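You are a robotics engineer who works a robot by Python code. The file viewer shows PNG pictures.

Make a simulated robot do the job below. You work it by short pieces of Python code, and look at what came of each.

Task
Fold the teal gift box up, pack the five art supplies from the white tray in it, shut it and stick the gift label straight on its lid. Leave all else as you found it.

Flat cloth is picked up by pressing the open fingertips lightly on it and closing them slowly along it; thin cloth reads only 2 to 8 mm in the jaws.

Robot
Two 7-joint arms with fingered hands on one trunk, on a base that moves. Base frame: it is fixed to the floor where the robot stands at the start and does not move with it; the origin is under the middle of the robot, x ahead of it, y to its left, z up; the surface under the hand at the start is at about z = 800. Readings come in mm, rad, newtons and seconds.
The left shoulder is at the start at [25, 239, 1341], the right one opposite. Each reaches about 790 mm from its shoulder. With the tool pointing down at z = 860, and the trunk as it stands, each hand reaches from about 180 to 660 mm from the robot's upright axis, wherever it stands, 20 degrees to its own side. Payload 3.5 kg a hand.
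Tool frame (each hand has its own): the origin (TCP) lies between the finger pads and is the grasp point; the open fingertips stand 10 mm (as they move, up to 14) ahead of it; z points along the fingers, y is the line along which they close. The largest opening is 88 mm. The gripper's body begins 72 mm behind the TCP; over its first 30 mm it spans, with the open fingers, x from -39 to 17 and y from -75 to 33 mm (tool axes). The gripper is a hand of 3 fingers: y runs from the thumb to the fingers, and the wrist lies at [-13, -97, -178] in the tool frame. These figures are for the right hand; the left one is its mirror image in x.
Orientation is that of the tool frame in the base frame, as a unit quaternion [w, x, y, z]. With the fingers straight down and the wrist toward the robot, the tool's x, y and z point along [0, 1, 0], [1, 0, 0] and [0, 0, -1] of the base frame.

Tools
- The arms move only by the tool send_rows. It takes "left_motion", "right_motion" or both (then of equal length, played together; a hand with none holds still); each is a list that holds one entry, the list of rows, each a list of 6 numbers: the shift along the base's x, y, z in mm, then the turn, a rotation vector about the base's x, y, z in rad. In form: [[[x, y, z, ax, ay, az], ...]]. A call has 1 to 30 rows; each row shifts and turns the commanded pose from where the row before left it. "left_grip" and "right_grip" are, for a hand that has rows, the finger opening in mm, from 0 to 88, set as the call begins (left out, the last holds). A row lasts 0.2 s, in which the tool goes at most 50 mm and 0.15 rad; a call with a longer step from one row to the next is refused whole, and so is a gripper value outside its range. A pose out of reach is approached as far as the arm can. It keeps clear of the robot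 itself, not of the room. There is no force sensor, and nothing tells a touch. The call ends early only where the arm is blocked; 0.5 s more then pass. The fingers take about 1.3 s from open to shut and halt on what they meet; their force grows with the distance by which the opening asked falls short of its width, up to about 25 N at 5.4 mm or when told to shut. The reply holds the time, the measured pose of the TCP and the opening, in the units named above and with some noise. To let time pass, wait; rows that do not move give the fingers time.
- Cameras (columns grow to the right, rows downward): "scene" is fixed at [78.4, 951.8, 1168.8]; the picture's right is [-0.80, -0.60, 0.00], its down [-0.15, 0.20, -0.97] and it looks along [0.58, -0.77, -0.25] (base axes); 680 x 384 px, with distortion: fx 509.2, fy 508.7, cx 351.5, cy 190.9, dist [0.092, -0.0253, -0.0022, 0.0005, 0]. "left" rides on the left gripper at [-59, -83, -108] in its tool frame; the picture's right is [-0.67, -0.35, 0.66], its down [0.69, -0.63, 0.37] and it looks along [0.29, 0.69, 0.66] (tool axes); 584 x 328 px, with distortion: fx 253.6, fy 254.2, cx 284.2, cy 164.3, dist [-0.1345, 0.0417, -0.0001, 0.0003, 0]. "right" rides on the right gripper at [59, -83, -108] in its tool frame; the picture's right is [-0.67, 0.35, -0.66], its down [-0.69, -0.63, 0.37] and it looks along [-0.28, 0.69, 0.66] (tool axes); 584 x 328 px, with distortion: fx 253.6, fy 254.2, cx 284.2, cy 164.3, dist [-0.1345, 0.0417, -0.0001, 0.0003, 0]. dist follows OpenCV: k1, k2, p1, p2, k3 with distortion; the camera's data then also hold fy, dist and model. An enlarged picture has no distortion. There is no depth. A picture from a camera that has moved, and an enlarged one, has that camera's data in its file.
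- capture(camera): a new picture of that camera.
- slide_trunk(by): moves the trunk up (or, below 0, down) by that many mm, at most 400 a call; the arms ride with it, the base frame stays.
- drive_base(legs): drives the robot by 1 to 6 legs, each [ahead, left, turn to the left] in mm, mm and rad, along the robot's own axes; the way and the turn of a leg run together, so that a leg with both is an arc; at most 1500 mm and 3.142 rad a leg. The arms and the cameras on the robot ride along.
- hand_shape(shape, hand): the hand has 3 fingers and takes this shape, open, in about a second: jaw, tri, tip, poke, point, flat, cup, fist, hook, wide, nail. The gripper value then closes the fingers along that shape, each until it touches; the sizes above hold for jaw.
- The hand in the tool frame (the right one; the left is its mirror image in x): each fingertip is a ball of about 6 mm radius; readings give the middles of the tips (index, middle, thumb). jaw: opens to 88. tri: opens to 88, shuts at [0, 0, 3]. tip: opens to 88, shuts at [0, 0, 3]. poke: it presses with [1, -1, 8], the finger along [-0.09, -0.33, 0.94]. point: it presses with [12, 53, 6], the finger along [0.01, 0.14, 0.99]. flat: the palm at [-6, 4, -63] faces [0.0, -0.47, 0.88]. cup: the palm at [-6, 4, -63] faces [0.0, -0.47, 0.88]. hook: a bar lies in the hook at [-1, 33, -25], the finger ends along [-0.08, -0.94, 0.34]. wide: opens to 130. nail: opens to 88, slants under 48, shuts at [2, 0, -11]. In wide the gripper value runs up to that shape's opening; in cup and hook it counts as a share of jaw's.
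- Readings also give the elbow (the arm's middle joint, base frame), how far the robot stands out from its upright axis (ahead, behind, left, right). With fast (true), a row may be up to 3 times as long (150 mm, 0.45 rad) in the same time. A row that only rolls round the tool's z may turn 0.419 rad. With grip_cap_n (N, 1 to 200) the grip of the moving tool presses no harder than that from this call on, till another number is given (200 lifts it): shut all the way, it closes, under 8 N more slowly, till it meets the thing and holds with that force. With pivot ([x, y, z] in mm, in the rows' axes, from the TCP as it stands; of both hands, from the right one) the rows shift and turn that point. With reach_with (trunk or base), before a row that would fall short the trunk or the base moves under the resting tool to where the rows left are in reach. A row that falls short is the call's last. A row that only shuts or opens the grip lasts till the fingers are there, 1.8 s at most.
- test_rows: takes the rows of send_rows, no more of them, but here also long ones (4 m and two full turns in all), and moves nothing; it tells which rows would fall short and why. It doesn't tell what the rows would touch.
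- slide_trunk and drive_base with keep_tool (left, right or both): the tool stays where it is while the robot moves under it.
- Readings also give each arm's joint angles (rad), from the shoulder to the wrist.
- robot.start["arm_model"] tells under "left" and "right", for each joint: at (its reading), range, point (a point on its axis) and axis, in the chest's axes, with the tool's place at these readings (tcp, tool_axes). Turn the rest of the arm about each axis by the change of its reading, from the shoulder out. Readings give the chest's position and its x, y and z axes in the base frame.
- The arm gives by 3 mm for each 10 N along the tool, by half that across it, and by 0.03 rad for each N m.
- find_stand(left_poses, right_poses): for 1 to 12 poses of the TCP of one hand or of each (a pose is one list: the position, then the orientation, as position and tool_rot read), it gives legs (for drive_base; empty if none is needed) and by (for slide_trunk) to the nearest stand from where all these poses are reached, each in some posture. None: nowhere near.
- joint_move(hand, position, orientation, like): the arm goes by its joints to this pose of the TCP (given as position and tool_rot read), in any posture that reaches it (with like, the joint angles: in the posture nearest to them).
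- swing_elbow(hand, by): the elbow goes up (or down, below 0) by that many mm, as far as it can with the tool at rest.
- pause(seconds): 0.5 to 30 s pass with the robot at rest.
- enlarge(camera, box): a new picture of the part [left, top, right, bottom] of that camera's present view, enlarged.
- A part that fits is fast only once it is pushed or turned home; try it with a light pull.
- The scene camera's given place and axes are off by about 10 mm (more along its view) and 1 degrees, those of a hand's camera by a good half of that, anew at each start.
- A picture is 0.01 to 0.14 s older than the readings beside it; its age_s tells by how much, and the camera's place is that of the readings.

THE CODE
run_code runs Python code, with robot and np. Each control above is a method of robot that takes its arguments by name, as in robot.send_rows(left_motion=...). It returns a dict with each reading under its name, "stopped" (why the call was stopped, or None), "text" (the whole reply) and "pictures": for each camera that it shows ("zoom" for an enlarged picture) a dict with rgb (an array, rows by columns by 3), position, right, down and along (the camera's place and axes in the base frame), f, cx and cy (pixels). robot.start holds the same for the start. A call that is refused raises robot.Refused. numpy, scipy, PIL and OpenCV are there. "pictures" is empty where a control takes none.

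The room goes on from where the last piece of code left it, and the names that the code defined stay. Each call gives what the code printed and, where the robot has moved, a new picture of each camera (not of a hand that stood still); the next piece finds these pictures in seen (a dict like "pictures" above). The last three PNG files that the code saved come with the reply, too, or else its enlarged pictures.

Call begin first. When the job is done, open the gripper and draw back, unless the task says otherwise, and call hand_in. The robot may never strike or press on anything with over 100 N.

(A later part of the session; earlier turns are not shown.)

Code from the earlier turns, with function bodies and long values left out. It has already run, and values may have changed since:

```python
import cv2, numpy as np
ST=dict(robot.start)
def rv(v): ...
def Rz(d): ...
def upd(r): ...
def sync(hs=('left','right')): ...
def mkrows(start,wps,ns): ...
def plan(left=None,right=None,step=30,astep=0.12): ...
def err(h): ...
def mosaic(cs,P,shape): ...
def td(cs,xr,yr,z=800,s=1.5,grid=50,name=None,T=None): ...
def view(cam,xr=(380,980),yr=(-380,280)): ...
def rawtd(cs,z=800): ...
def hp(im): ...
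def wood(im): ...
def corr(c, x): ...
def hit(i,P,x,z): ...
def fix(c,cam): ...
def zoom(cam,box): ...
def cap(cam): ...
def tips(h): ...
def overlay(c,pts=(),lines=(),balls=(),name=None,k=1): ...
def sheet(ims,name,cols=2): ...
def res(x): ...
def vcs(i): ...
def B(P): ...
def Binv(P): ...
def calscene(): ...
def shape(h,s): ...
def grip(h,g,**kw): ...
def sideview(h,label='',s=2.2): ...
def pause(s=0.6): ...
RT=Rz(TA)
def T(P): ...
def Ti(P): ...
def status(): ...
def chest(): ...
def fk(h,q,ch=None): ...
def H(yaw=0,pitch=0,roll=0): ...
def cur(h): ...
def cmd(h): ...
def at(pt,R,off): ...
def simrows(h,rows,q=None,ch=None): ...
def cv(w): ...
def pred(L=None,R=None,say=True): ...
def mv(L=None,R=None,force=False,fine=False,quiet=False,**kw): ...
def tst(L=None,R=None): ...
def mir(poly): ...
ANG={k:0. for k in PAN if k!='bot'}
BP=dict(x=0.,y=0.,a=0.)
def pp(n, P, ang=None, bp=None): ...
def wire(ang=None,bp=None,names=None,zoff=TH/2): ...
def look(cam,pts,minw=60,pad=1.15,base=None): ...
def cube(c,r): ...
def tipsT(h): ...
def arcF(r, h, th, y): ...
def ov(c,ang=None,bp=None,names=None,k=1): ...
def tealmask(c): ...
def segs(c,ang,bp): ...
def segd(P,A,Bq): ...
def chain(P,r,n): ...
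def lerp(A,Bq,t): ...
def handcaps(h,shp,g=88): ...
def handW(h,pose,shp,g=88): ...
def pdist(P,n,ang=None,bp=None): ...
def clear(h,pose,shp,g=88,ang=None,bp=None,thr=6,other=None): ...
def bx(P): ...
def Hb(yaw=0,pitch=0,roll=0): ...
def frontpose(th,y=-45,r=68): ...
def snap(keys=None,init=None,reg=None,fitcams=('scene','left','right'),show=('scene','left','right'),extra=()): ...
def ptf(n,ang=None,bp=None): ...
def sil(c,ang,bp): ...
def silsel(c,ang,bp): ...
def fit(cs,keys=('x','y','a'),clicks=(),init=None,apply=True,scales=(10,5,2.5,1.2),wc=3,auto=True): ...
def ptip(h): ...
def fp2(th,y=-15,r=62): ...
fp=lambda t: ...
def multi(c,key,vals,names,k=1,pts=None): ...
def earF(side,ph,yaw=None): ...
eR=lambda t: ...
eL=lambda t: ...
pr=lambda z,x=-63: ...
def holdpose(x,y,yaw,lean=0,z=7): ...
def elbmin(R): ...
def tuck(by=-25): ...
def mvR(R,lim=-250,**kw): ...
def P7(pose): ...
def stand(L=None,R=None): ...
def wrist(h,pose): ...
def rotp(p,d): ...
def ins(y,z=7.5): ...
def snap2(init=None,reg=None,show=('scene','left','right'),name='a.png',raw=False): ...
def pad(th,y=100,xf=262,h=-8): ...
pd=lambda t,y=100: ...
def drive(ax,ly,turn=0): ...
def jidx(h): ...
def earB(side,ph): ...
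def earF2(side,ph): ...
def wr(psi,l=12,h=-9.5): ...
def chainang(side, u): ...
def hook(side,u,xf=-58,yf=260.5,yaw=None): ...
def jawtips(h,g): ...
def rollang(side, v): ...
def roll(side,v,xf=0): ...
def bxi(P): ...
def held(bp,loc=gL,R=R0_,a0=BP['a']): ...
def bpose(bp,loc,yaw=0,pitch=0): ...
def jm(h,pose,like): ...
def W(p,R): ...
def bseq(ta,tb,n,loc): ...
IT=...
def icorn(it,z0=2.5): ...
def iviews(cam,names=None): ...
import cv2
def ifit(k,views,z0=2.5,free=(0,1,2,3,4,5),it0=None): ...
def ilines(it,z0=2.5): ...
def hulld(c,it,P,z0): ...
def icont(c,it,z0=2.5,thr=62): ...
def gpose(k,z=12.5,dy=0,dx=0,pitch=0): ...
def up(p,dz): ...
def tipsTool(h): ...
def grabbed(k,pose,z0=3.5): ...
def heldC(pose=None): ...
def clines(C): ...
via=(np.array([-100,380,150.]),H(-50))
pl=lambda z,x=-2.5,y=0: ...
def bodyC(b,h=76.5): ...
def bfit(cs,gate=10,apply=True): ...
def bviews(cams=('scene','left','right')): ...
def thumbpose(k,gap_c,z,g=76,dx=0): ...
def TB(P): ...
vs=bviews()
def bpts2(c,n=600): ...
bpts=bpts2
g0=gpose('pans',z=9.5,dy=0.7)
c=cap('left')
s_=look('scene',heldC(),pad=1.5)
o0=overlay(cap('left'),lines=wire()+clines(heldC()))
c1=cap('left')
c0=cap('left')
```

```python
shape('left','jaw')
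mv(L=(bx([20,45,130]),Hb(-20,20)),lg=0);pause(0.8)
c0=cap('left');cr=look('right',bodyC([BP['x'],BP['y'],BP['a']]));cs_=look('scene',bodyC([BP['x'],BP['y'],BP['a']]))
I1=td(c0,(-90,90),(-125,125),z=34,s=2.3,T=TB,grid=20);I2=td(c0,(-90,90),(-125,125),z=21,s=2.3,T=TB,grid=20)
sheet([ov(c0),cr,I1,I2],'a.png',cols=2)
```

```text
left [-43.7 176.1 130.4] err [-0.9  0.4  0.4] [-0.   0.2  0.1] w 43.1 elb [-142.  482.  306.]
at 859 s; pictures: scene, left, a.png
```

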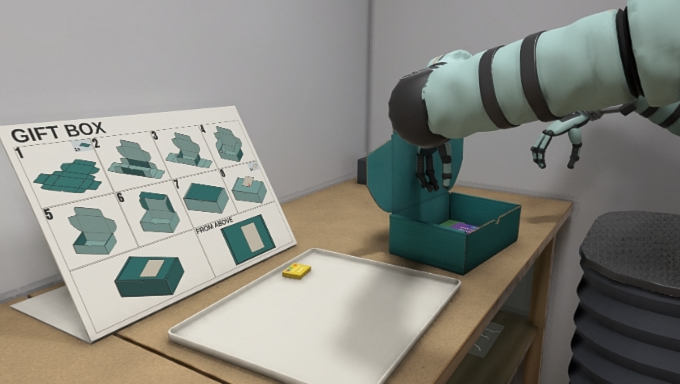

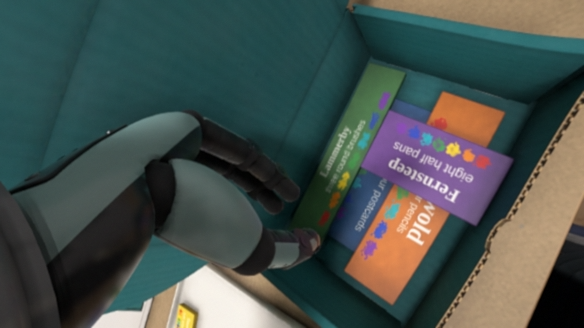

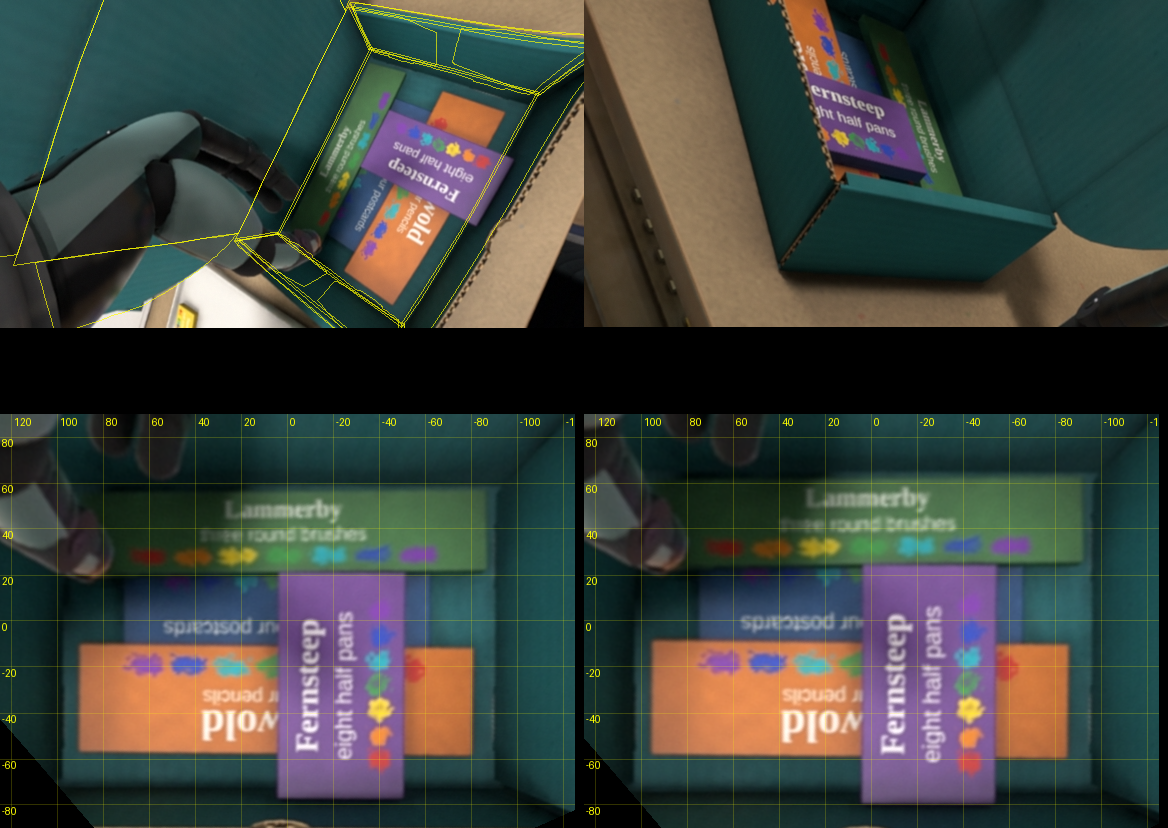

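```python
mv(L=(bx([30,70,130]),Hb(-20,20)),lg=0);pause(0.8)
c1=look('left',bx(cube([0,0,10],[76,110,10])),pad=1.1)
I1=td(c1,(-90,90),(-125,125),z=3,s=2.6,T=TB,grid=20);I2=td(c1,(-90,90),(-125,125),z=22,s=2.6,T=TB,grid=20)
sheet([c1,ov(c1),I1,I2],'a.png',cols=2)
```

```text
left [-29.8 199.2 130.4] err [-0.1  0.   0.4] [0.2 0.  0.3] w 0.2 elb [-144.  497.  300.]
at 861 s; pictures: scene, left, a.png
```

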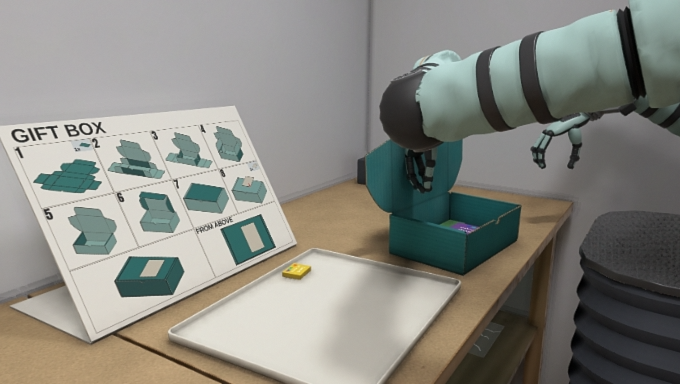

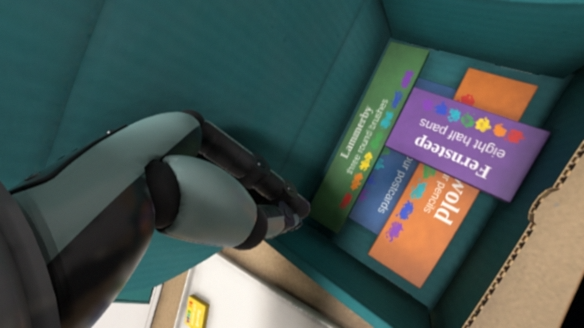

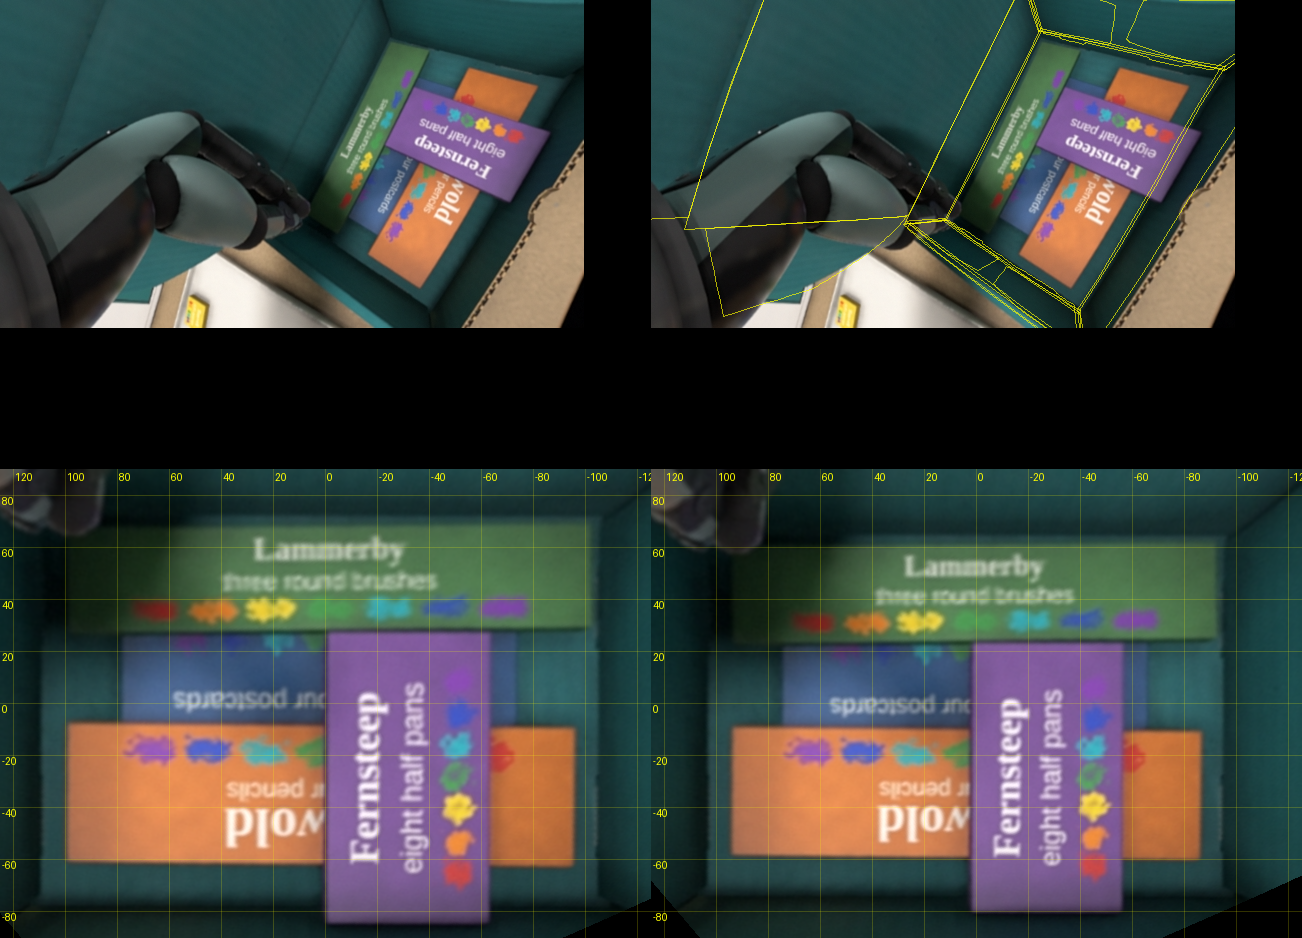

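```python
d_=Rz(BP['a'])@[-1,1.5,0];BP['x']+=d_[0];BP['y']+=d_[1]
pp_=lambda z,x=-27,y=-27:(bx([x,y,z]),Hb(-90))
print(clear('left',pp_(32.5),'jaw',72,thr=10),'|',clear('left',pp_(32.5,-5),'jaw',72,thr=10),'|',clear('left',pp_(120),'jaw',72,thr=15))
wp=[(bx([-30,30,135]),Hb(-30,0)),pp_(125)]
pred(L=wp+[pp_(32.5)])
mv(L=wp,lg=72,step=25)
mv(L=pp_(60),step=15,fine=True);pause(0.5)
IT['pansB']=[*bx([-26,-27,0])[:2],BP['a'],97,54,12.5]
c=cap('left');cr=look('right',bodyC([BP['x'],BP['y'],BP['a']]))
sheet([overlay(c,lines=ilines(IT['pansB'],23),balls=T(tipsT('left'))),overlay(cr,lines=ilines(IT['pansB'],23),balls=T(tipsT('left')))],'a.png',cols=2)
```

```text
|  | 
pred left elbow end [-178.  476.  226.] min y 476.0 min z 226.0 q [ 1.12  0.15 -1.14  1.33  1.57 -1.16 -0.17] short 0.0 
left [-100.8  112.7  125.9] err [-1.3  0.7  0.9] [-0.  -0.1 -0.1] w 71.2 elb [-152.  486.  278.]
left [-98.8 111.5  59. ] err [ 0.7 -0.5 -1. ] [ 0.1 -0.  -0.1] w 71.2 elb [-170.  480.  240.]
at 869 s; pictures: scene, left, a.png
```

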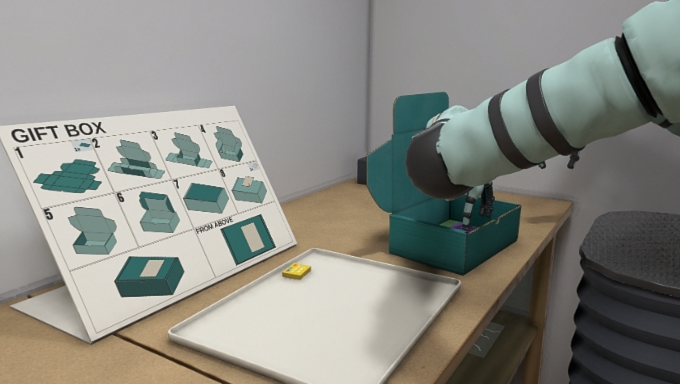

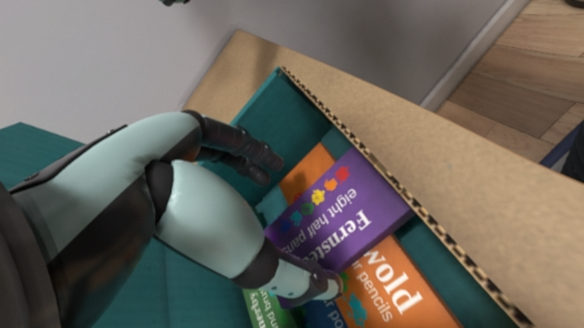

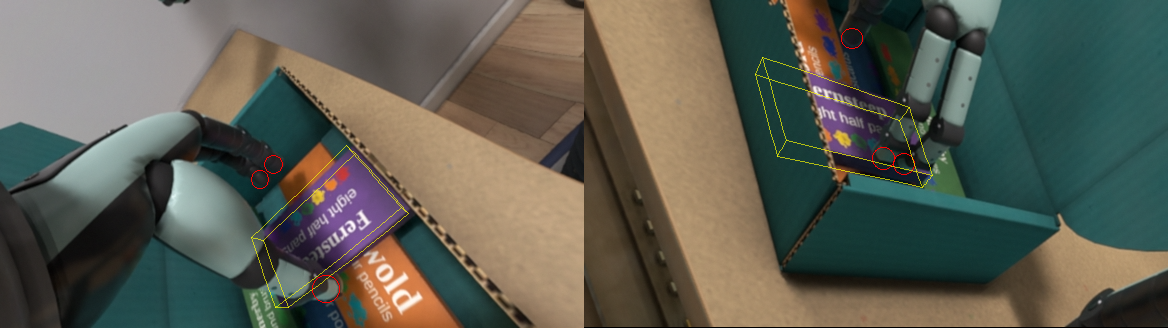

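```python
mv(L=pp_(40,-27,-25),step=10,quiet=True);mv(L=pp_(32.5,-27,-25),step=3)
mv(L=pp_(32.5,-27,-25),lg=40,grip_cap_n=18);pause(1);w_=ST['left_gripper_width'];print(w_,err('left')[0]@RT)
assert 47<w_<58
mv(L=[pp_(36.5,-26,-25),pp_(36.5,-5,-27),pp_(32.5,-5,-27)],step=4);pause(0.5);print(ST['left_gripper_width'])
c1=cap('left')
mv(L=pp_(32.5,-5,-27),lg=70);pause(0.6)
mv(L=[pp_(50,-5,-27),pp_(125,-20,-20)],step=15)
mv(L=(bx([25,70,130]),Hb(-25,20)),lg=0);pause(0.8)
c2=cap('left');I1=td(c2,(-90,90),(-125,125),z=35,s=2.3,T=TB,grid=20)
sheet([c1,ov(c2),I1],'a.png',cols=2)
```

```text
left [-98.8 111.5  31.3] err [ 0.4 -2.5 -1.2] [-0.   0.   0.1] w 71.2 elb [-178.  478.  229.]
left [-98.6 111.5  31.4] err [ 0.6 -2.4 -1.1] [-0.   0.   0.1] w 50.1 elb [-178.  478.  229.]
49.7 [ 0.601 -2.502 -1.1  ]
left [-78.8 107.9  31. ] err [-1.1 -1.2 -1.5] [-0.   0.   0.1] w 46.5 elb [-175.  461.  232.]
46.4
left [-78.8 107.9  30.7] err [-1.1 -1.2 -1.8] [-0.   0.   0.1] w 69.9 elb [-175.  464.  234.]
left [-90.2 115.7 122.4] err [ 1.5 -2.3 -2.6] [-0.  -0.1  0.1] w 69.6 elb [-152.  489.  274.]
left [-36.9 198.9 128.9] err [-1.4 -2.5 -1.1] [ 0.3 -0.2  0.1] w 1.6 elb [-129.  504.  348.]
at 883 s; pictures: scene, left, a.png
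```

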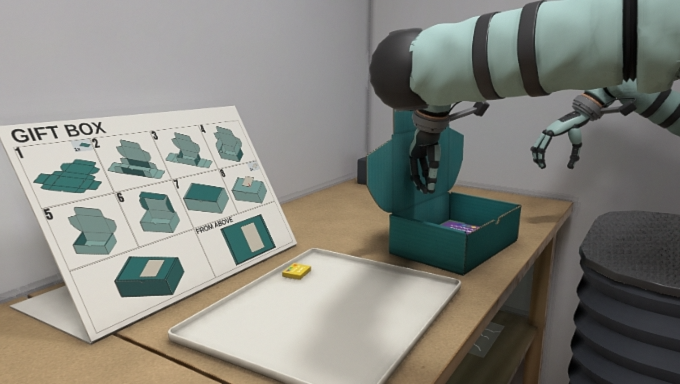

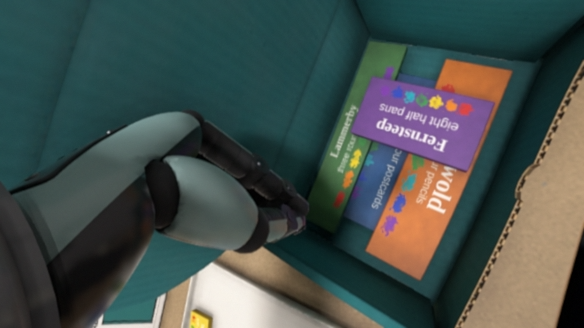

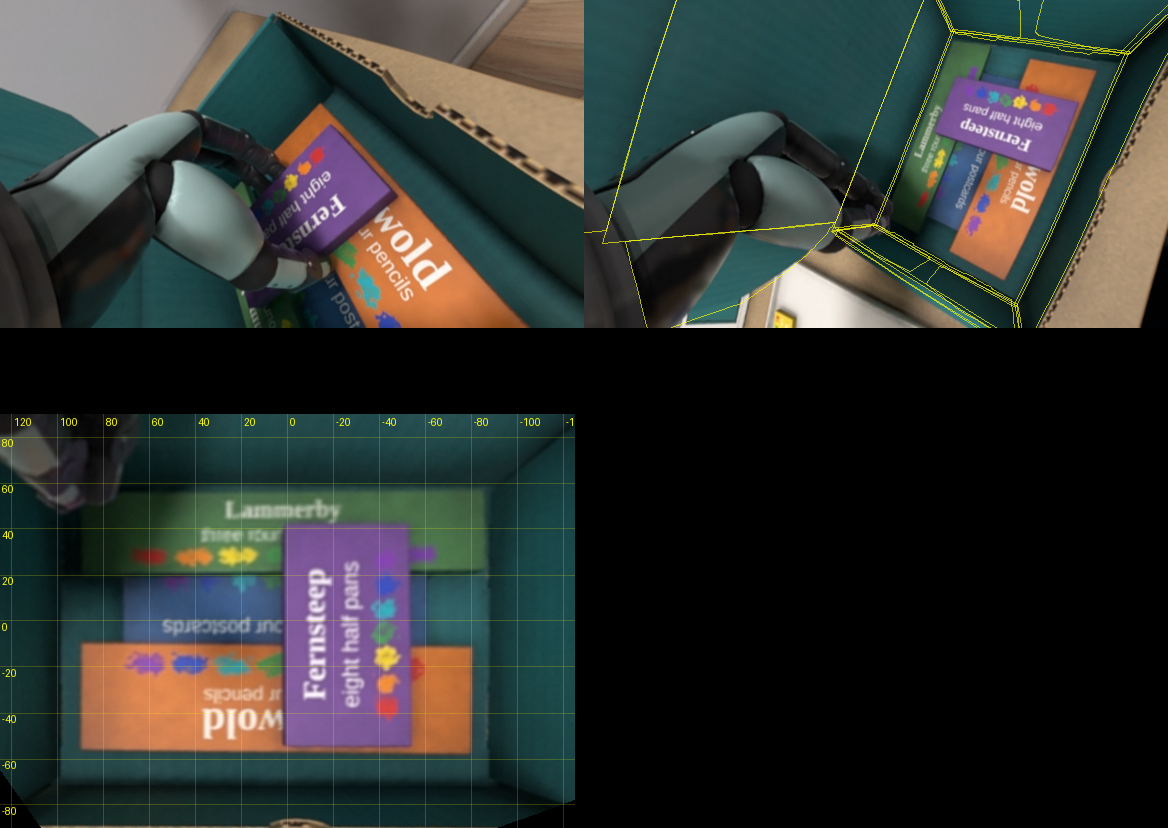

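```python
g0=gpose('eraser',z=12.3)
wp=[(bx([-30,70,140]),Hb(-20,0)),(np.array([-90,380,140.]),H(-55)),(np.array([40,420,110.]),H(-75)),up(g0,50)]
tst(L=wp+[g0])
```

```text
pred left elbow end [-162.  595.  280.] min y 517.0 min z 280.0 q [ 1.19  0.58 -1.19  0.76  2.33 -1.15 -0.97] short 0.0 
every row is in reach
left fingertips at the last pose, as now bent (base frame): [[624.0, 369.0, 808.0], [637.0, 374.0, 809.0], [629.0, 375.0, 809.0]]
at 883 s; pictures: scene
```

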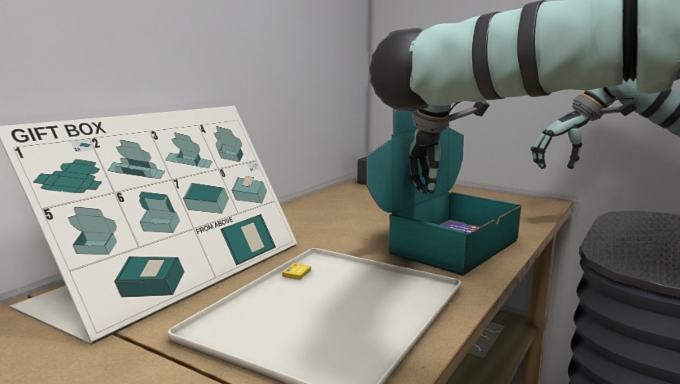

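```python
for a_,b_ in zip(wp[:-1],wp[1:]):
    for t in (0,0.33,0.66): 
        q_=(a_[0]*(1-t)+b_[0]*t,a_[1] if t<0.5 else b_[1]);s=clear('left',q_,'jaw',58,thr=25)
        if s: print(q_[0].round(),s)
mv(L=wp,lg=58,step=30)
mv(L=up(g0,22),step=12,fine=True);pause(0.5)
c=look('left',icorn(IT['eraser']),pad=3);s_=look('scene',icorn(IT['eraser']),pad=2.5)
sheet([overlay(c,lines=ilines(IT['eraser'],3.5),balls=T(tipsT('left'))),overlay(s_,lines=ilines(IT['eraser'],3.5),balls=T(tipsT('left')))],'a.png',cols=2)
```

```text
left [106.7 419.2  60.7] err [ 0.5  0.7 -1.6] [-0.3  0.2  0. ] w 57.8 elb [-162.  618.  301.]
left [105.9 418.5  36.2] err [-0.3  0.1  1.9] [-0.1 -0.   0.1] w 57.8 elb [-165.  607.  286.]
at 889 s; pictures: scene, left, a.png
```

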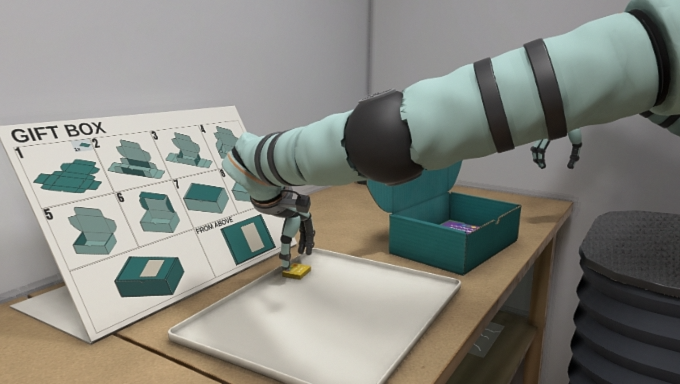

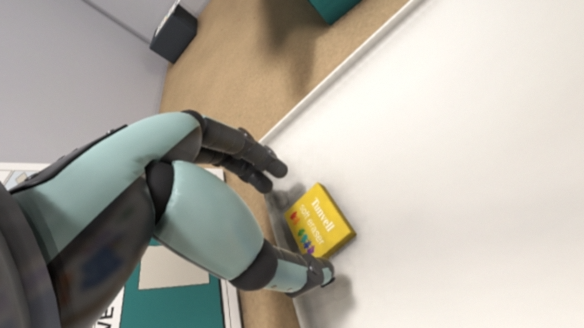

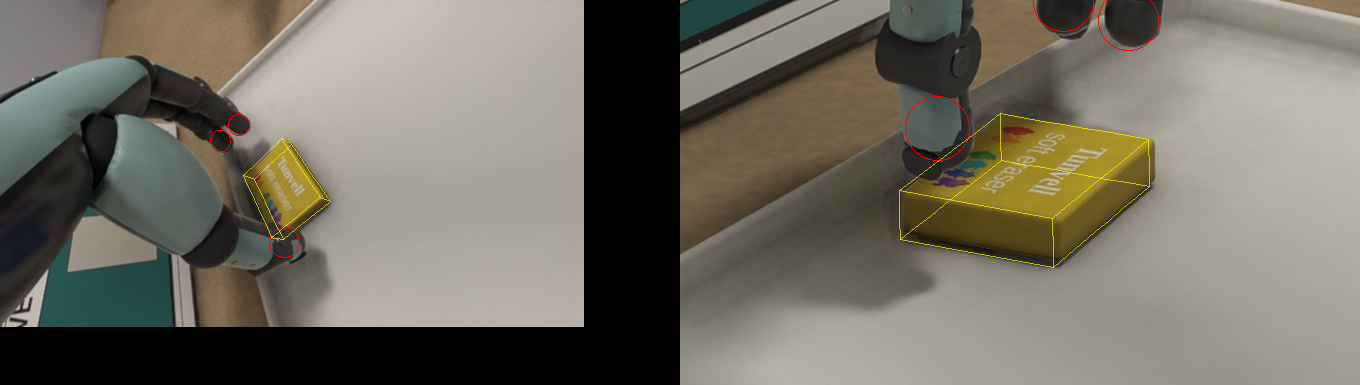

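```python
g0=gpose('eraser',z=12.0,dx=0)
g0=(g0[0]+[-1,0,0],g0[1])
mv(L=up(g0,6),step=8,quiet=True);mv(L=g0,step=3)
mv(L=g0,lg=28,grip_cap_n=9);pause(1);print(ST['left_gripper_width'],tipsT('left').round(1),err('left')[0]@RT)
grabbed('eraser',g0)
mv(L=up(g0,15),step=5);pause(1.5);print(ST['left_gripper_width'])
c=look('left',heldC(),pad=3);s_=look('scene',heldC(),pad=2.5)
sheet([overlay(s_,lines=clines(heldC())),overlay(c,lines=clines(heldC()))],'a.png',cols=2)
```

```text
left [106.1 417.6  13.1] err [ 0.8 -0.9  1.1] [-0.2 -0.   0.1] w 57.9 elb [-163.  596.  276.]
left [106.  417.8  13.1] err [ 0.7 -0.7  1.1] [-0.1 -0.   0.1] w 37.9 elb [-164.  594.  274.]
37.8 [[105.5 392.4   9.7]
 [120.  394.9   9.7]
 [101.6 442.1  11.6]] [ 0.615 -0.743  1.1  ]
left [106.1 418.1  27.3] err [ 0.9 -0.4  0.3] [-0.1 -0.   0.1] w 37.7 elb [-163.  607.  288.]
37.7
at 895 s; pictures: scene, left, a.png
```

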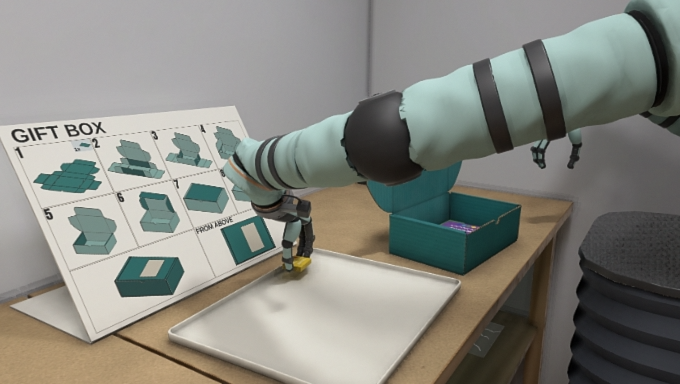

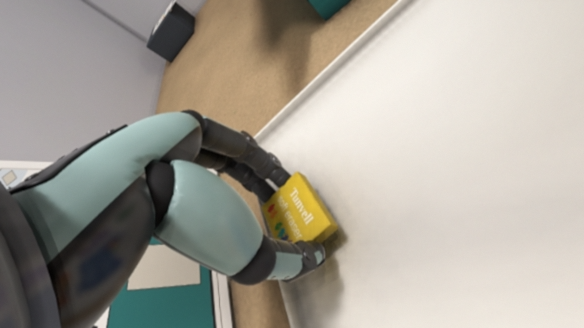

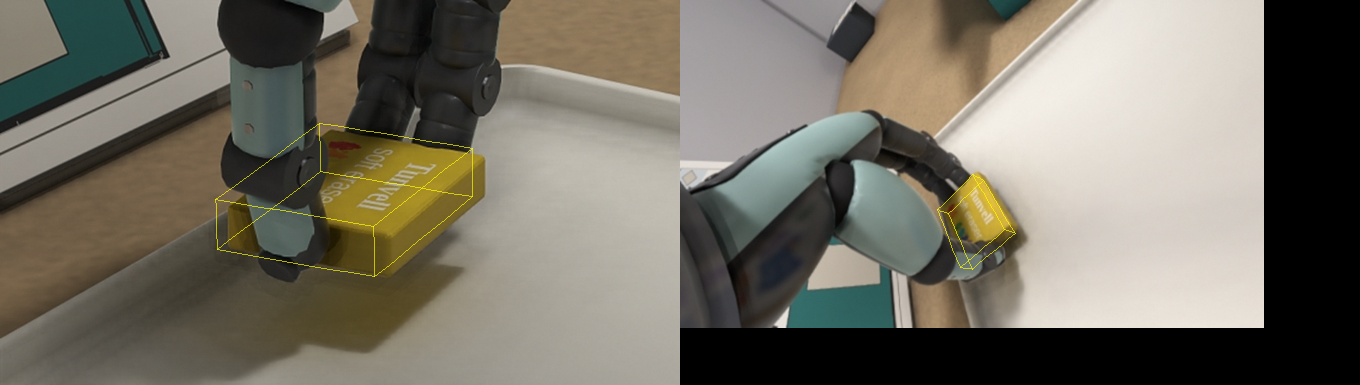

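```python
def chk(lo,hi,h='left'):
    w_=ST[h+'_gripper_width'];assert lo<w_<hi,('width',w_)
mv(L=[up(g0,40),(np.array([30,420,90.]),H(-75)),(np.array([-90,380,120.]),H(-50))],step=25,astep=0.1);chk(34,41)
mv(L=[(bx([-30,70,120]),Hb(0))],step=25,astep=0.1);chk(34,41)
mv(L=pl(70,-31,46),step=15,fine=True);chk(34,41)
o0=overlay(cap('left'),lines=wire()+clines(heldC()))
mv(L=pl(40,-31,46),step=12);mv(L=pl(32,-31,46),step=3);pause(0.5);print(err('left')[0]@RT);chk(34,41)
mv(L=pl(32,-31,46),lg=48);pause(0.6)
mv(L=pl(50,-31,46),step=6,quiet=True);mv(L=[pl(110,-25,46)],step=15)
mv(L=(bx([25,70,130]),Hb(-25,20)),lg=0);pause(0.8)
c2=cap('left');I1=td(c2,(-90,90),(-125,125),z=33,s=2.3,T=TB,grid=20)
sheet([o0,ov(c2),I1],'a.png',cols=2)
```

```text
left [-90.2 381.3 122.3] err [-0.2  1.3  2.3] [ 0.2 -0.2 -0.3] w 37.7 elb [-226.  730.  362.]
left [-90.7 206.9 120.5] err [-0.7 -1.6  0.5] [0.1 0.1 0.3] w 37.6 elb [-136.  516.  322.]
left [-93.5 184.5  71.3] err [ 0.6 -0.4  1.3] [ 0.3 -0.3  0.1] w 36.9 elb [-144.  492.  288.]
left [-95.2 185.7  41.1] err [-1.1  0.8  1.1] [ 0.3 -0.2  0.1] w 36.9 elb [-150.  489.  275.]
left [-95.7 184.9  32.5] err [-1.6  0.1  0.5] [ 0.3 -0.2  0.1] w 36.9 elb [-155.  490.  272.]
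[0.234 1.271 1.8  ]
left [-93.9 186.1  33.8] err [0.2 1.3 1.8] [ 0.3 -0.2  0.1] w 47.0 elb [-155.  492.  270.]
left [-89.6 184.3 111. ] err [-1.5  0.2  1. ] [ 0.3 -0.2  0.1] w 48.4 elb [-141.  494.  313.]
left [-35.3 200.8 132.3] err [ 0.2 -0.7  2.3] [-0.1  0.1 -0.2] w 7.3 elb [-133.  504.  326.]
at 911 s; pictures: scene, left, a.png
```

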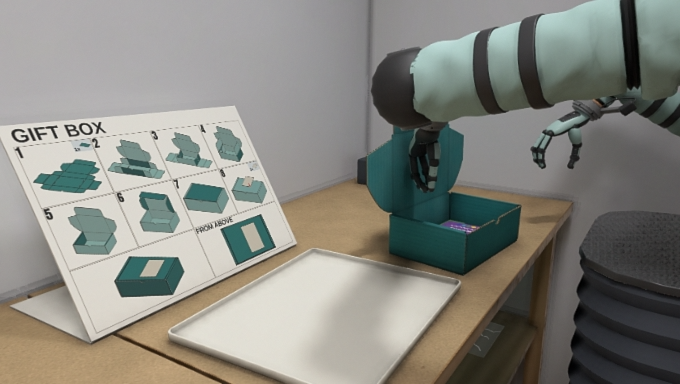

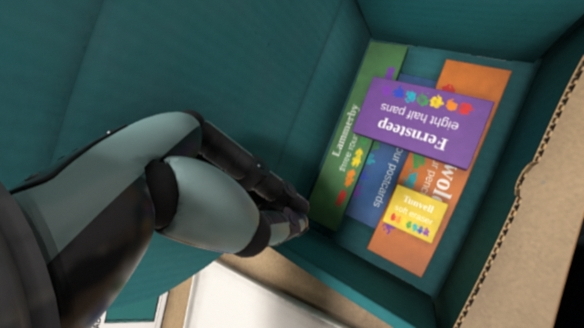

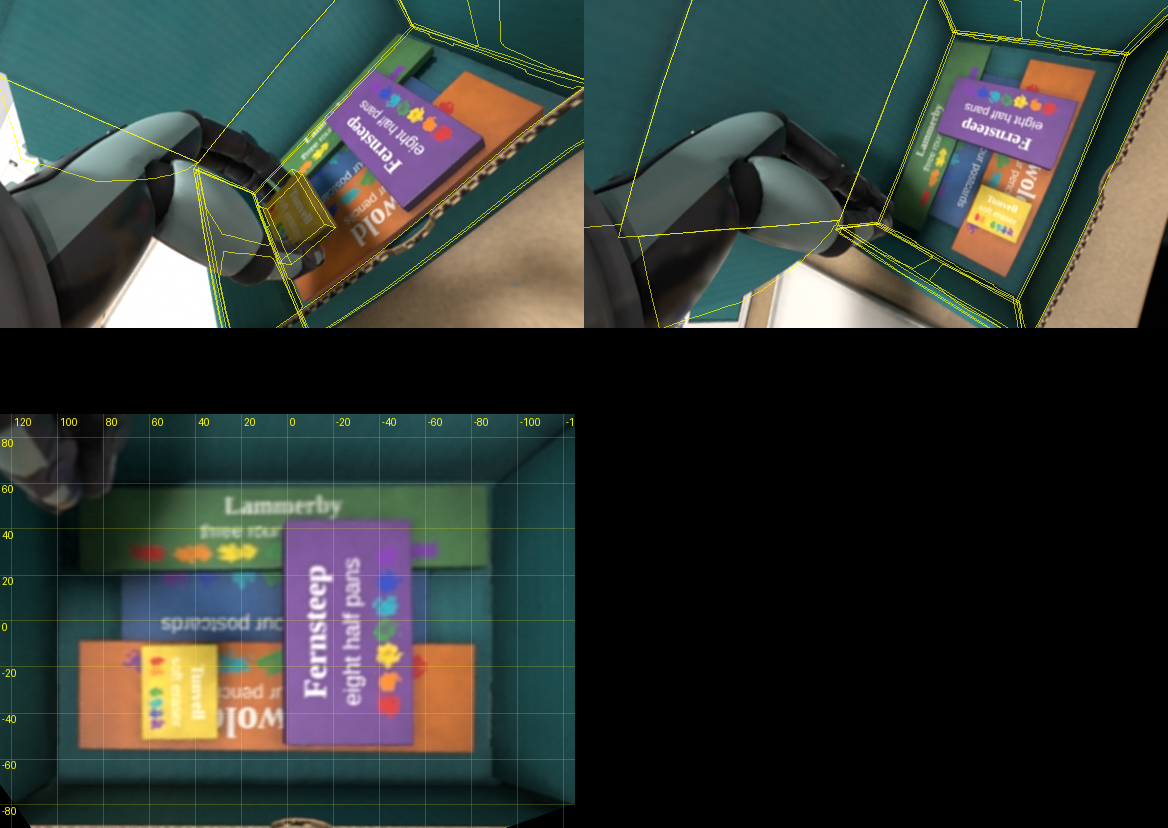

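```python
mv(L=[(bx([-40,90,150]),Hb(-25,0)),(np.array([-150,350,170.]),H(-45))],step=30,lg=30,grip_cap_n=200)
vs=bviews();bfit(vs)
cS=look('scene',bx(cube([60,0,170],[30,170,130])));cLf=cap('left');cR=cap('right')
sheet([ov(cS),ov(cLf),ov(cR),ov(vs[0])],'a.png',cols=2);status()
```

```text
left [-150.5  352.1  173.5] err [-0.5  2.1  3.5] [ 0.1 -0.5  0. ] w 29.8 elb [-216.  717.  344.]
bfit [-68.3 134.5  -7.3] d [ 1.  -0.7  0.1] med 0.97 [315, 247, 144]
left tcpT [-150.5  352.1  173.5] elbowT [-216.  717.  344.] q [1.169, 1.065, -1.112, 2.513, 1.29, -1.44, 1.375] jaw 29.8
right tcpT [-196.4 -101.8  140.5] elbowT [-533. -194.  190.] q [-0.304, 0.792, 0.59, 2.375, 1.829, -1.763, 0.271] jaw 44.6
baseT [-493.  275.] out [390.0, 263.0, 504.0, 537.0] rightmost -262 chest [-490.  274.  380.] [-256.0, 198.0]
at 913 s; pictures: scene, left, a.png
```

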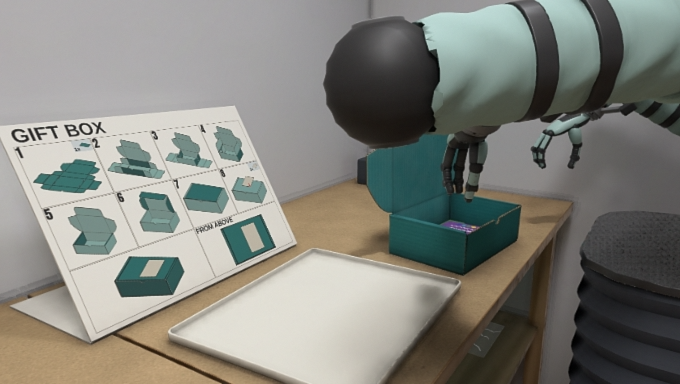

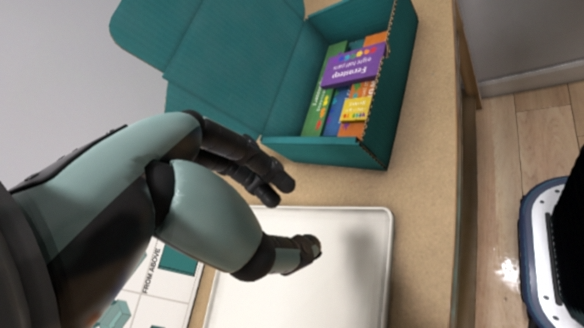

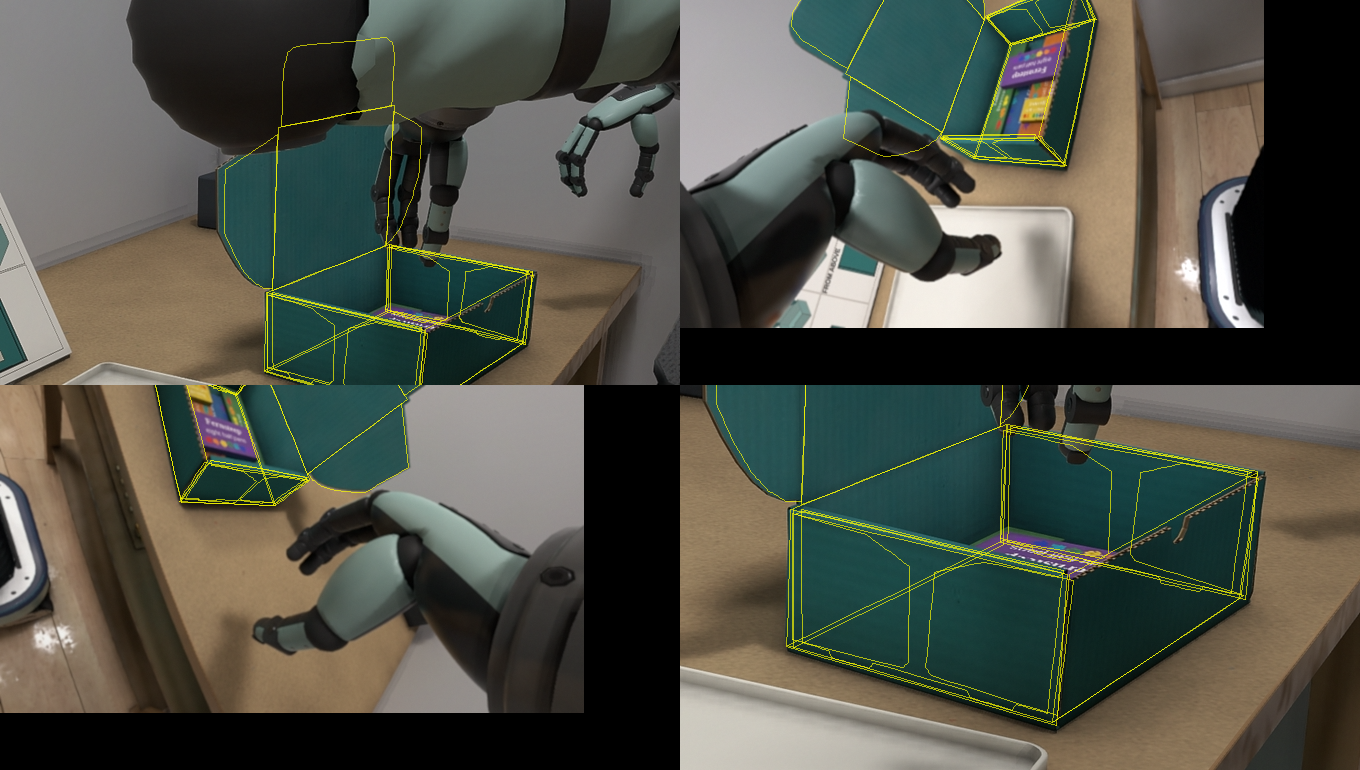

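```python
drive(-30,110,0)
upd(robot.slide_trunk(by=130));sync();status()
def wwr(side,th,lid=None,rA=56,rB=22,sA=104,sB=104,lean=0,hA=-7.5,hB=7.5,ang=None):
    s_=1 if side=='L' else -1;A={**(ang or {}),'w'+side:th}
    if lid is not None: A['lid']=lid
    n='w'+side
    PA=pp(n,[151.5+sA,s_*(104.5+rA),hA],A);PB=pp(n,[151.5+sB,s_*(104.5+rB),hB],A)
    sdir=pp(n,[1,0,0],A)-pp(n,[0,0,0],A)
    d=np.linalg.norm(PB-PA);g=np.sqrt(d*d-81)-12
    tA=np.array([0,-g/2-6,2.3]);tB=np.array([9*s_,g/2+6,2.3])
    e1=(PB-PA)/d;e3=-sdir+e1*(sdir@e1);e3/=np.linalg.norm(e3);e3=rv(e1*np.radians(lean)*s_)@e3
    u1=(tB-tA)/d;u3=np.array([0,0,1.])
    R=np.c_[e1,np.cross(e3,e1),e3]@np.c_[u1,np.cross(u3,u1),u3].T
    return at(PA,R,tA),float(g)
for side,h in (('L','left'),('R','right')):
  for lean in (0,):
    for th in (0,30,60,96):
        P,g=wwr(side,th,lean=lean);print(side,lean,th,P[0].round(),'yaw',np.degrees(np.arctan2(P[1][1,1],P[1][0,1])).round(),'g',round(g,1),'wrist',wrist(h,P).round(),clear(h,P,'jaw',g,{**ANG,'w'+side:th}))
```

```text
left tcpT [-181.1  459.4  301.5] elbowT [-270.  826.  484.] q [1.134, 1.049, -1.173, 2.409, 1.279, -1.328, 1.276] jaw 29.8
right tcpT [-228.3    6.6  268.4] elbowT [-577. -147.  466.] q [-0.579, 1.332, 0.394, 2.283, 1.682, -1.04, 0.169] jaw 44.6
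baseT [-522.  383.] out [391.0, 254.0, 501.0, 602.0] rightmost -219 chest [-548.  383.  512.] [-387.0, 68.0]
L 0 0 [ 25. 270. 183.] yaw -135.0 g 24.1 wrist [103. 329. 361.] middle-wL:-0 thumb-wL:0
L 0 30 [  4. 265. 183.] yaw -105.0 g 24.1 wrist [ 41. 356. 361.] middle-wL:-0 thumb-wL:0
L 0 60 [-12. 251. 183.] yaw -75.0 g 24.1 wrist [-25. 348. 361.] middle-wL:-0 thumb-wL:0
L 0 96 [-19. 226. 183.] yaw -39.0 g 24.1 wrist [-86. 297. 361.] middle-lid:-2 middle-tuck:1 middle-wL:-0 palm-tuck:2 thumb-wL:0
R 0 0 [-12. -20. 183.] yaw 121.0 g 24.1 wrist [ 48. -97. 361.] middle-wR:-0 thumb-wR:0
R 0 30 [-32. -10. 183.] yaw 91.0 g 24.1 wrist [ -18. -107.  361.] middle-wR:-0 thumb-wR:0
R 0 60 [-43.   8. 183.] yaw 61.0 g 24.1 wrist [-80. -83. 361.] middle-wR:-0 thumb-wR:0
R 0 96 [-43.  34. 183.] yaw 25.0 g 24.1 wrist [-126.  -18.  361.] middle-lid:-2 middle-tuck:1 middle-wR:-0 palm-tuck:2 thumb-wR:0
at 917 s; pictures: scene, right, left
```

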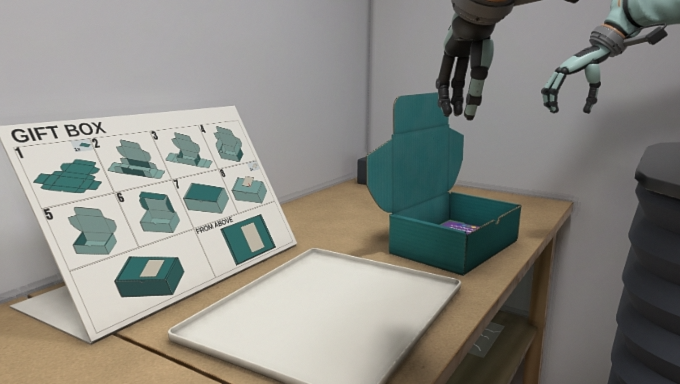

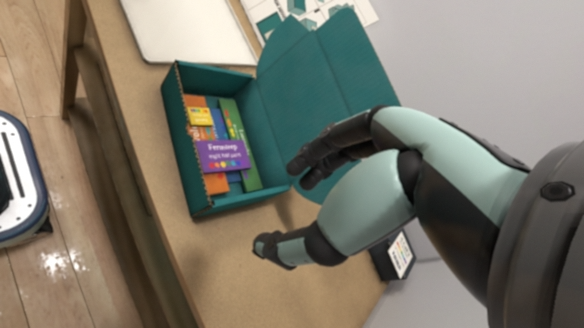

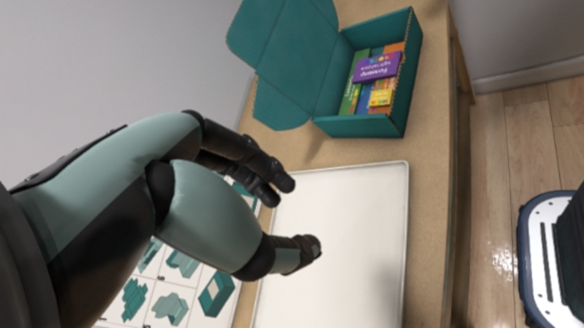

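```python
tuck(-170)
wR=(np.array([-215,150,260.]),H(40,0));wL=(np.array([-170,530,270.]),H(-55,0))
pred(L=wL,R=wR);mv(L=wL,R=wR);status()
upd(robot.swing_elbow(hand='left',by=-120));sync();status()
```

```text
tuck [-577. -147.  466.] -> [-548.  -62.  291.]
pred left elbow end [-333.  879.  498.] min y 843.0 min z 488.0 q [ 0.97  1.3  -1.16  2.33  1.37 -0.94  0.65] short 0.0 
pred right elbow end [-484.  -38.  272.] min y -59.0 min z 272.0 q [-0.    0.65  0.04  2.48  1.58 -1.97  0.59] short 0.0 
left [-170.6  533.5  270.4] err [-0.6  3.5  0.4] [ 0.1 -0.2 -0.1] w 29.8 elb [-335.  875.  496.]
right [-215.6  153.7  262.1] err [-0.6  3.7  2.1] [-0.1 -0.1  0. ] w 44.6 elb [-481.  -37.  276.]
left tcpT [-170.6  533.5  270.4] elbowT [-335.  875.  496.] q [0.972, 1.295, -1.155, 2.337, 1.356, -0.948, 0.658] jaw 29.8
right tcpT [-215.6  153.7  262.1] elbowT [-481.  -37.  276.] q [0.003, 0.646, 0.037, 2.482, 1.58, -1.977, 0.6] jaw 44.6
baseT [-522.  383.] out [396.0, 254.0, 557.0, 496.0] rightmost -113 chest [-548.  384.  512.] [-387.0, 68.0]
left tcpT [-170.1  530.9  270.2] elbowT [-363.  854.  377.] q [0.508, 0.995, -0.56, 2.311, 1.515, -1.454, 0.574] jaw 29.8
right tcpT [-214.6  152.8  263.1] elbowT [-483.  -40.  272.] q [0.003, 0.648, 0.037, 2.484, 1.581, -1.979, 0.604] jaw 44.6
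baseT [-522.  383.] out [396.0, 254.0, 544.0, 497.0] rightmost -114 chest [-548.  383.  512.] [-387.0, 68.0]
at 921 s; pictures: scene, right, left
```

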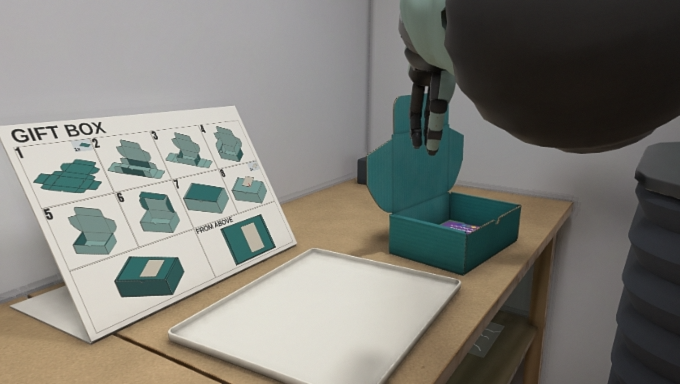

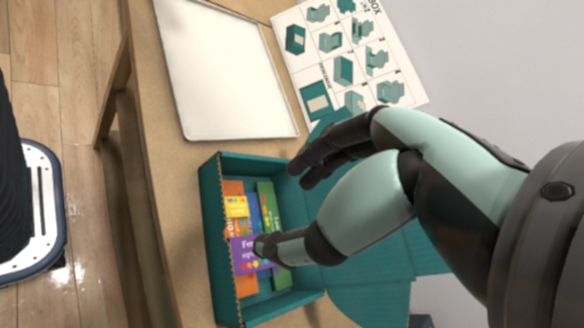

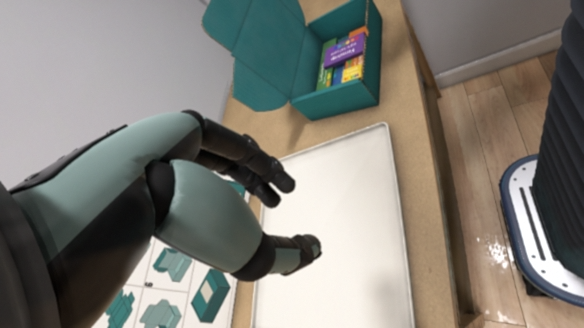

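```python
def simpath(h,wps,off=(0,0,0),every=1):
    off=np.array(off,float);rows=plan(*( [cv([(p-off,R) for p,R in wps]),None] if h=='left' else [None,cv([(p-off,R) for p,R in wps])]),1e9,1e9)[h]
    q=None;o=[]
    for w in rows:
        r_=simrows(h,[w],q);q=r_[-1][0];E=np.array([a[1] for a in r_])+off;o.append((q,E[-1],E[:,1].min(),E[:,2].min(),max(a[2] for a in r_)))
    return o
def showsim(o,lab=None):
    for i,(q,E,ym,zm,sh) in enumerate(o): print('  ',lab[i] if lab else i,'q',q.round(2),'elb',E.round(),'ymin',round(ym),'short',round(sh,1))
baseT=np.array([-522,383,0.])
for b in ((-490,215),):
  for lean in (0,15,-15):
    off=np.array([*b,0])-baseT;print(b,lean)
    for side,h in (('L','left'),('R','right')):
        P0=wwr(side,0,lean=lean)[0]
        wps=[up(P0,55),P0]+[wwr(side,th,lean=lean,rB=26)[0] for th in (50,96)]+[wwr(side,96,lid=l,lean=lean,rB=26)[0] for l in (25,50)]
        o=simpath(h,wps,off);showsim(o,['pre',0,50,96,'l25','l50']);print('   wrist0',wrist(h,P0).round())
```

```text
(-490, 215) 0
   pre q [ 1.27  0.22 -0.77  0.53  2.35 -2.17 -1.12] elb [-169.  431.  445.] ymin 431 short 0.0
   0 q [ 1.29  0.1  -0.77  0.22  2.23 -2.06 -1.39] elb [-176.  394.  441.] ymin 394 short 5.2
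   50 q [ 0.84  0.46 -0.74  1.35  1.79 -1.48 -0.43] elb [-229.  538.  348.] ymin 434 short 0.0
   96 q [ 0.71  0.42 -0.8   1.69  1.05 -1.41  0.67] elb [-256.  534.  314.] ymin 534 short 0.0
   l25 q [ 0.4   0.46 -0.88  1.94  0.35 -1.08  0.66] elb [-340.  561.  262.] ymin 541 short 0.0
   l50 q [ 0.    0.32 -0.8   1.78 -0.8  -0.41  0.78] elb [-462.  531.  220.] ymin 531 short 0.0
   wrist0 [103. 329. 361.]
   pre q [ 0.82  0.59 -0.31  1.16  2.41 -2.51 -0.65] elb [-235. -149.  368.] ymin -207 short 0.0
   0 q [ 0.76  0.48 -0.22  1.05  2.19 -2.48 -0.82] elb [-242. -126.  342.] ymin -142 short 0.0
   50 q [ 0.4   0.44 -0.05  1.63  1.72 -1.99 -0.31] elb [-330. -140.  273.] ymin -142 short 0.0
   96 q [ 0.24  0.23 -0.09  1.95  1.   -1.81  0.37] elb [-378.  -85.  233.] ymin -137 short 0.0
   l25 q [-0.13  0.23 -0.23  2.14  0.51 -1.11  0.02] elb [-496.  -88.  218.] ymin -88 short 0.0
   l50 q [-0.38  0.19 -0.32  1.93  0.   -0.13 -0.33] elb [-576.  -69.  229.] ymin -87 short 0.0
   wrist0 [ 48. -97. 361.]
(-490, 215) 15
   pre q [ 1.06  0.4  -0.71  1.04  2.16 -1.9  -1.18] elb [-189.  502.  400.] ymin 502 short 0.0
   0 q [ 1.01  0.33 -0.7   0.92  2.06 -1.83 -1.33] elb [-197.  487.  379.] ymin 487 short 0.0
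   50 q [ 0.77  0.49 -0.76  1.56  1.46 -1.36 -0.4 ] elb [-244.  550.  334.] ymin 498 short 0.0
   96 q [ 0.7   0.29 -0.8   1.68  0.84 -1.65  0.7 ] elb [-260.  496.  300.] ymin 496 short 0.0
   l25 q [ 0.46  0.38 -1.    1.9   0.15 -1.35  0.82] elb [-324.  535.  261.] ymin 504 short 0.0
   l50 q [ 0.28  0.39 -1.19  1.71 -0.83 -1.08  1.28] elb [-383.  541.  237.] ymin 539 short 0.0
   wrist0 [ 62. 354. 363.]
   pre q [ 0.64  0.57 -0.14  1.42  2.18 -2.34 -0.86] elb [-272. -160.  331.] ymin -205 short 0.0
   0 q [ 0.58  0.47 -0.08  1.33  2.   -2.3  -1.02] elb [-283. -137.  306.] ymin -153 short 0.0
   50 q [ 0.3   0.33 -0.01  1.83  1.42 -1.94 -0.45] elb [-361. -116.  248.] ymin -137 short 0.0
   96 q [ 0.23  0.05 -0.12  1.99  0.65 -1.89  0.24] elb [-384.  -33.  225.] ymin -110 short 0.0
   l25 q [-0.11  0.22 -0.39  2.14  0.09 -1.16  0.19] elb [-493.  -79.  216.] ymin -79 short 0.0
   l50 q [-0.47 -0.14 -0.23  1.88 -1.25 -0.01  0.42] elb [-588.   29.  234.] ymin -82 short 0.0
   wrist0 [   2. -111.  363.]
(-490, 215) -15
   pre q [ 1.12  0.16 -0.26  0.69  2.22 -2.85 -0.43] elb [-183.  437.  404.] ymin 395 short 64.7
   0 q [ 1.14 -0.01  0.26  0.46  1.35 -2.59 -0.92] elb [-188.  402.  403.] ymin 402 short 0.0
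   50 q [ 0.75 -0.23  0.46  1.27  1.4  -2.75 -0.12] elb [-267.  374.  304.] ymin 374 short 0.0
   96 q [ 0.45 -0.35  0.25  1.69  0.86 -2.16  0.16] elb [-342.  347.  263.] ymin 347 short 0.0
   l25 q [ 0.01 -0.34  0.03  1.97  0.77 -1.6  -0.34] elb [-452.  357.  228.] ymin 349 short 0.0
   l50 q [-0.32 -0.25 -0.07  1.9   1.09 -0.9  -1.19] elb [-543.  379.  227.] ymin 358 short 0.0
   wrist0 [142. 306. 347.]
   pre q [ 1.02  0.55 -0.53  0.78  2.68 -2.7  -0.51] elb [-198. -119.  409.] ymin -212 short 0.0
   0 q [ 0.99  0.42 -0.35  0.58  2.33 -2.64 -0.74] elb [-197.  -88.  391.] ymin -109 short 0.0
   50 q [ 0.51  0.51 -0.12  1.39  1.99 -2.03 -0.24] elb [-302. -153.  299.] ymin -153 short 0.0
   96 q [ 0.23  0.36 -0.06  1.87  1.27 -1.64  0.38] elb [-380. -123.  243.] ymin -153 short 0.0
   l25 q [-0.12  0.23 -0.08  2.07  0.96 -1.12 -0.16] elb [-491.  -92.  218.] ymin -118 short 0.0
   l50 q [-0.29  0.45 -0.37  1.91  1.1  -0.11 -1.03] elb [-548. -143.  243.] ymin -143 short 0.0
   wrist0 [ 92. -84. 347.]
at 921 s; pictures: none, as the robot has not moved
```

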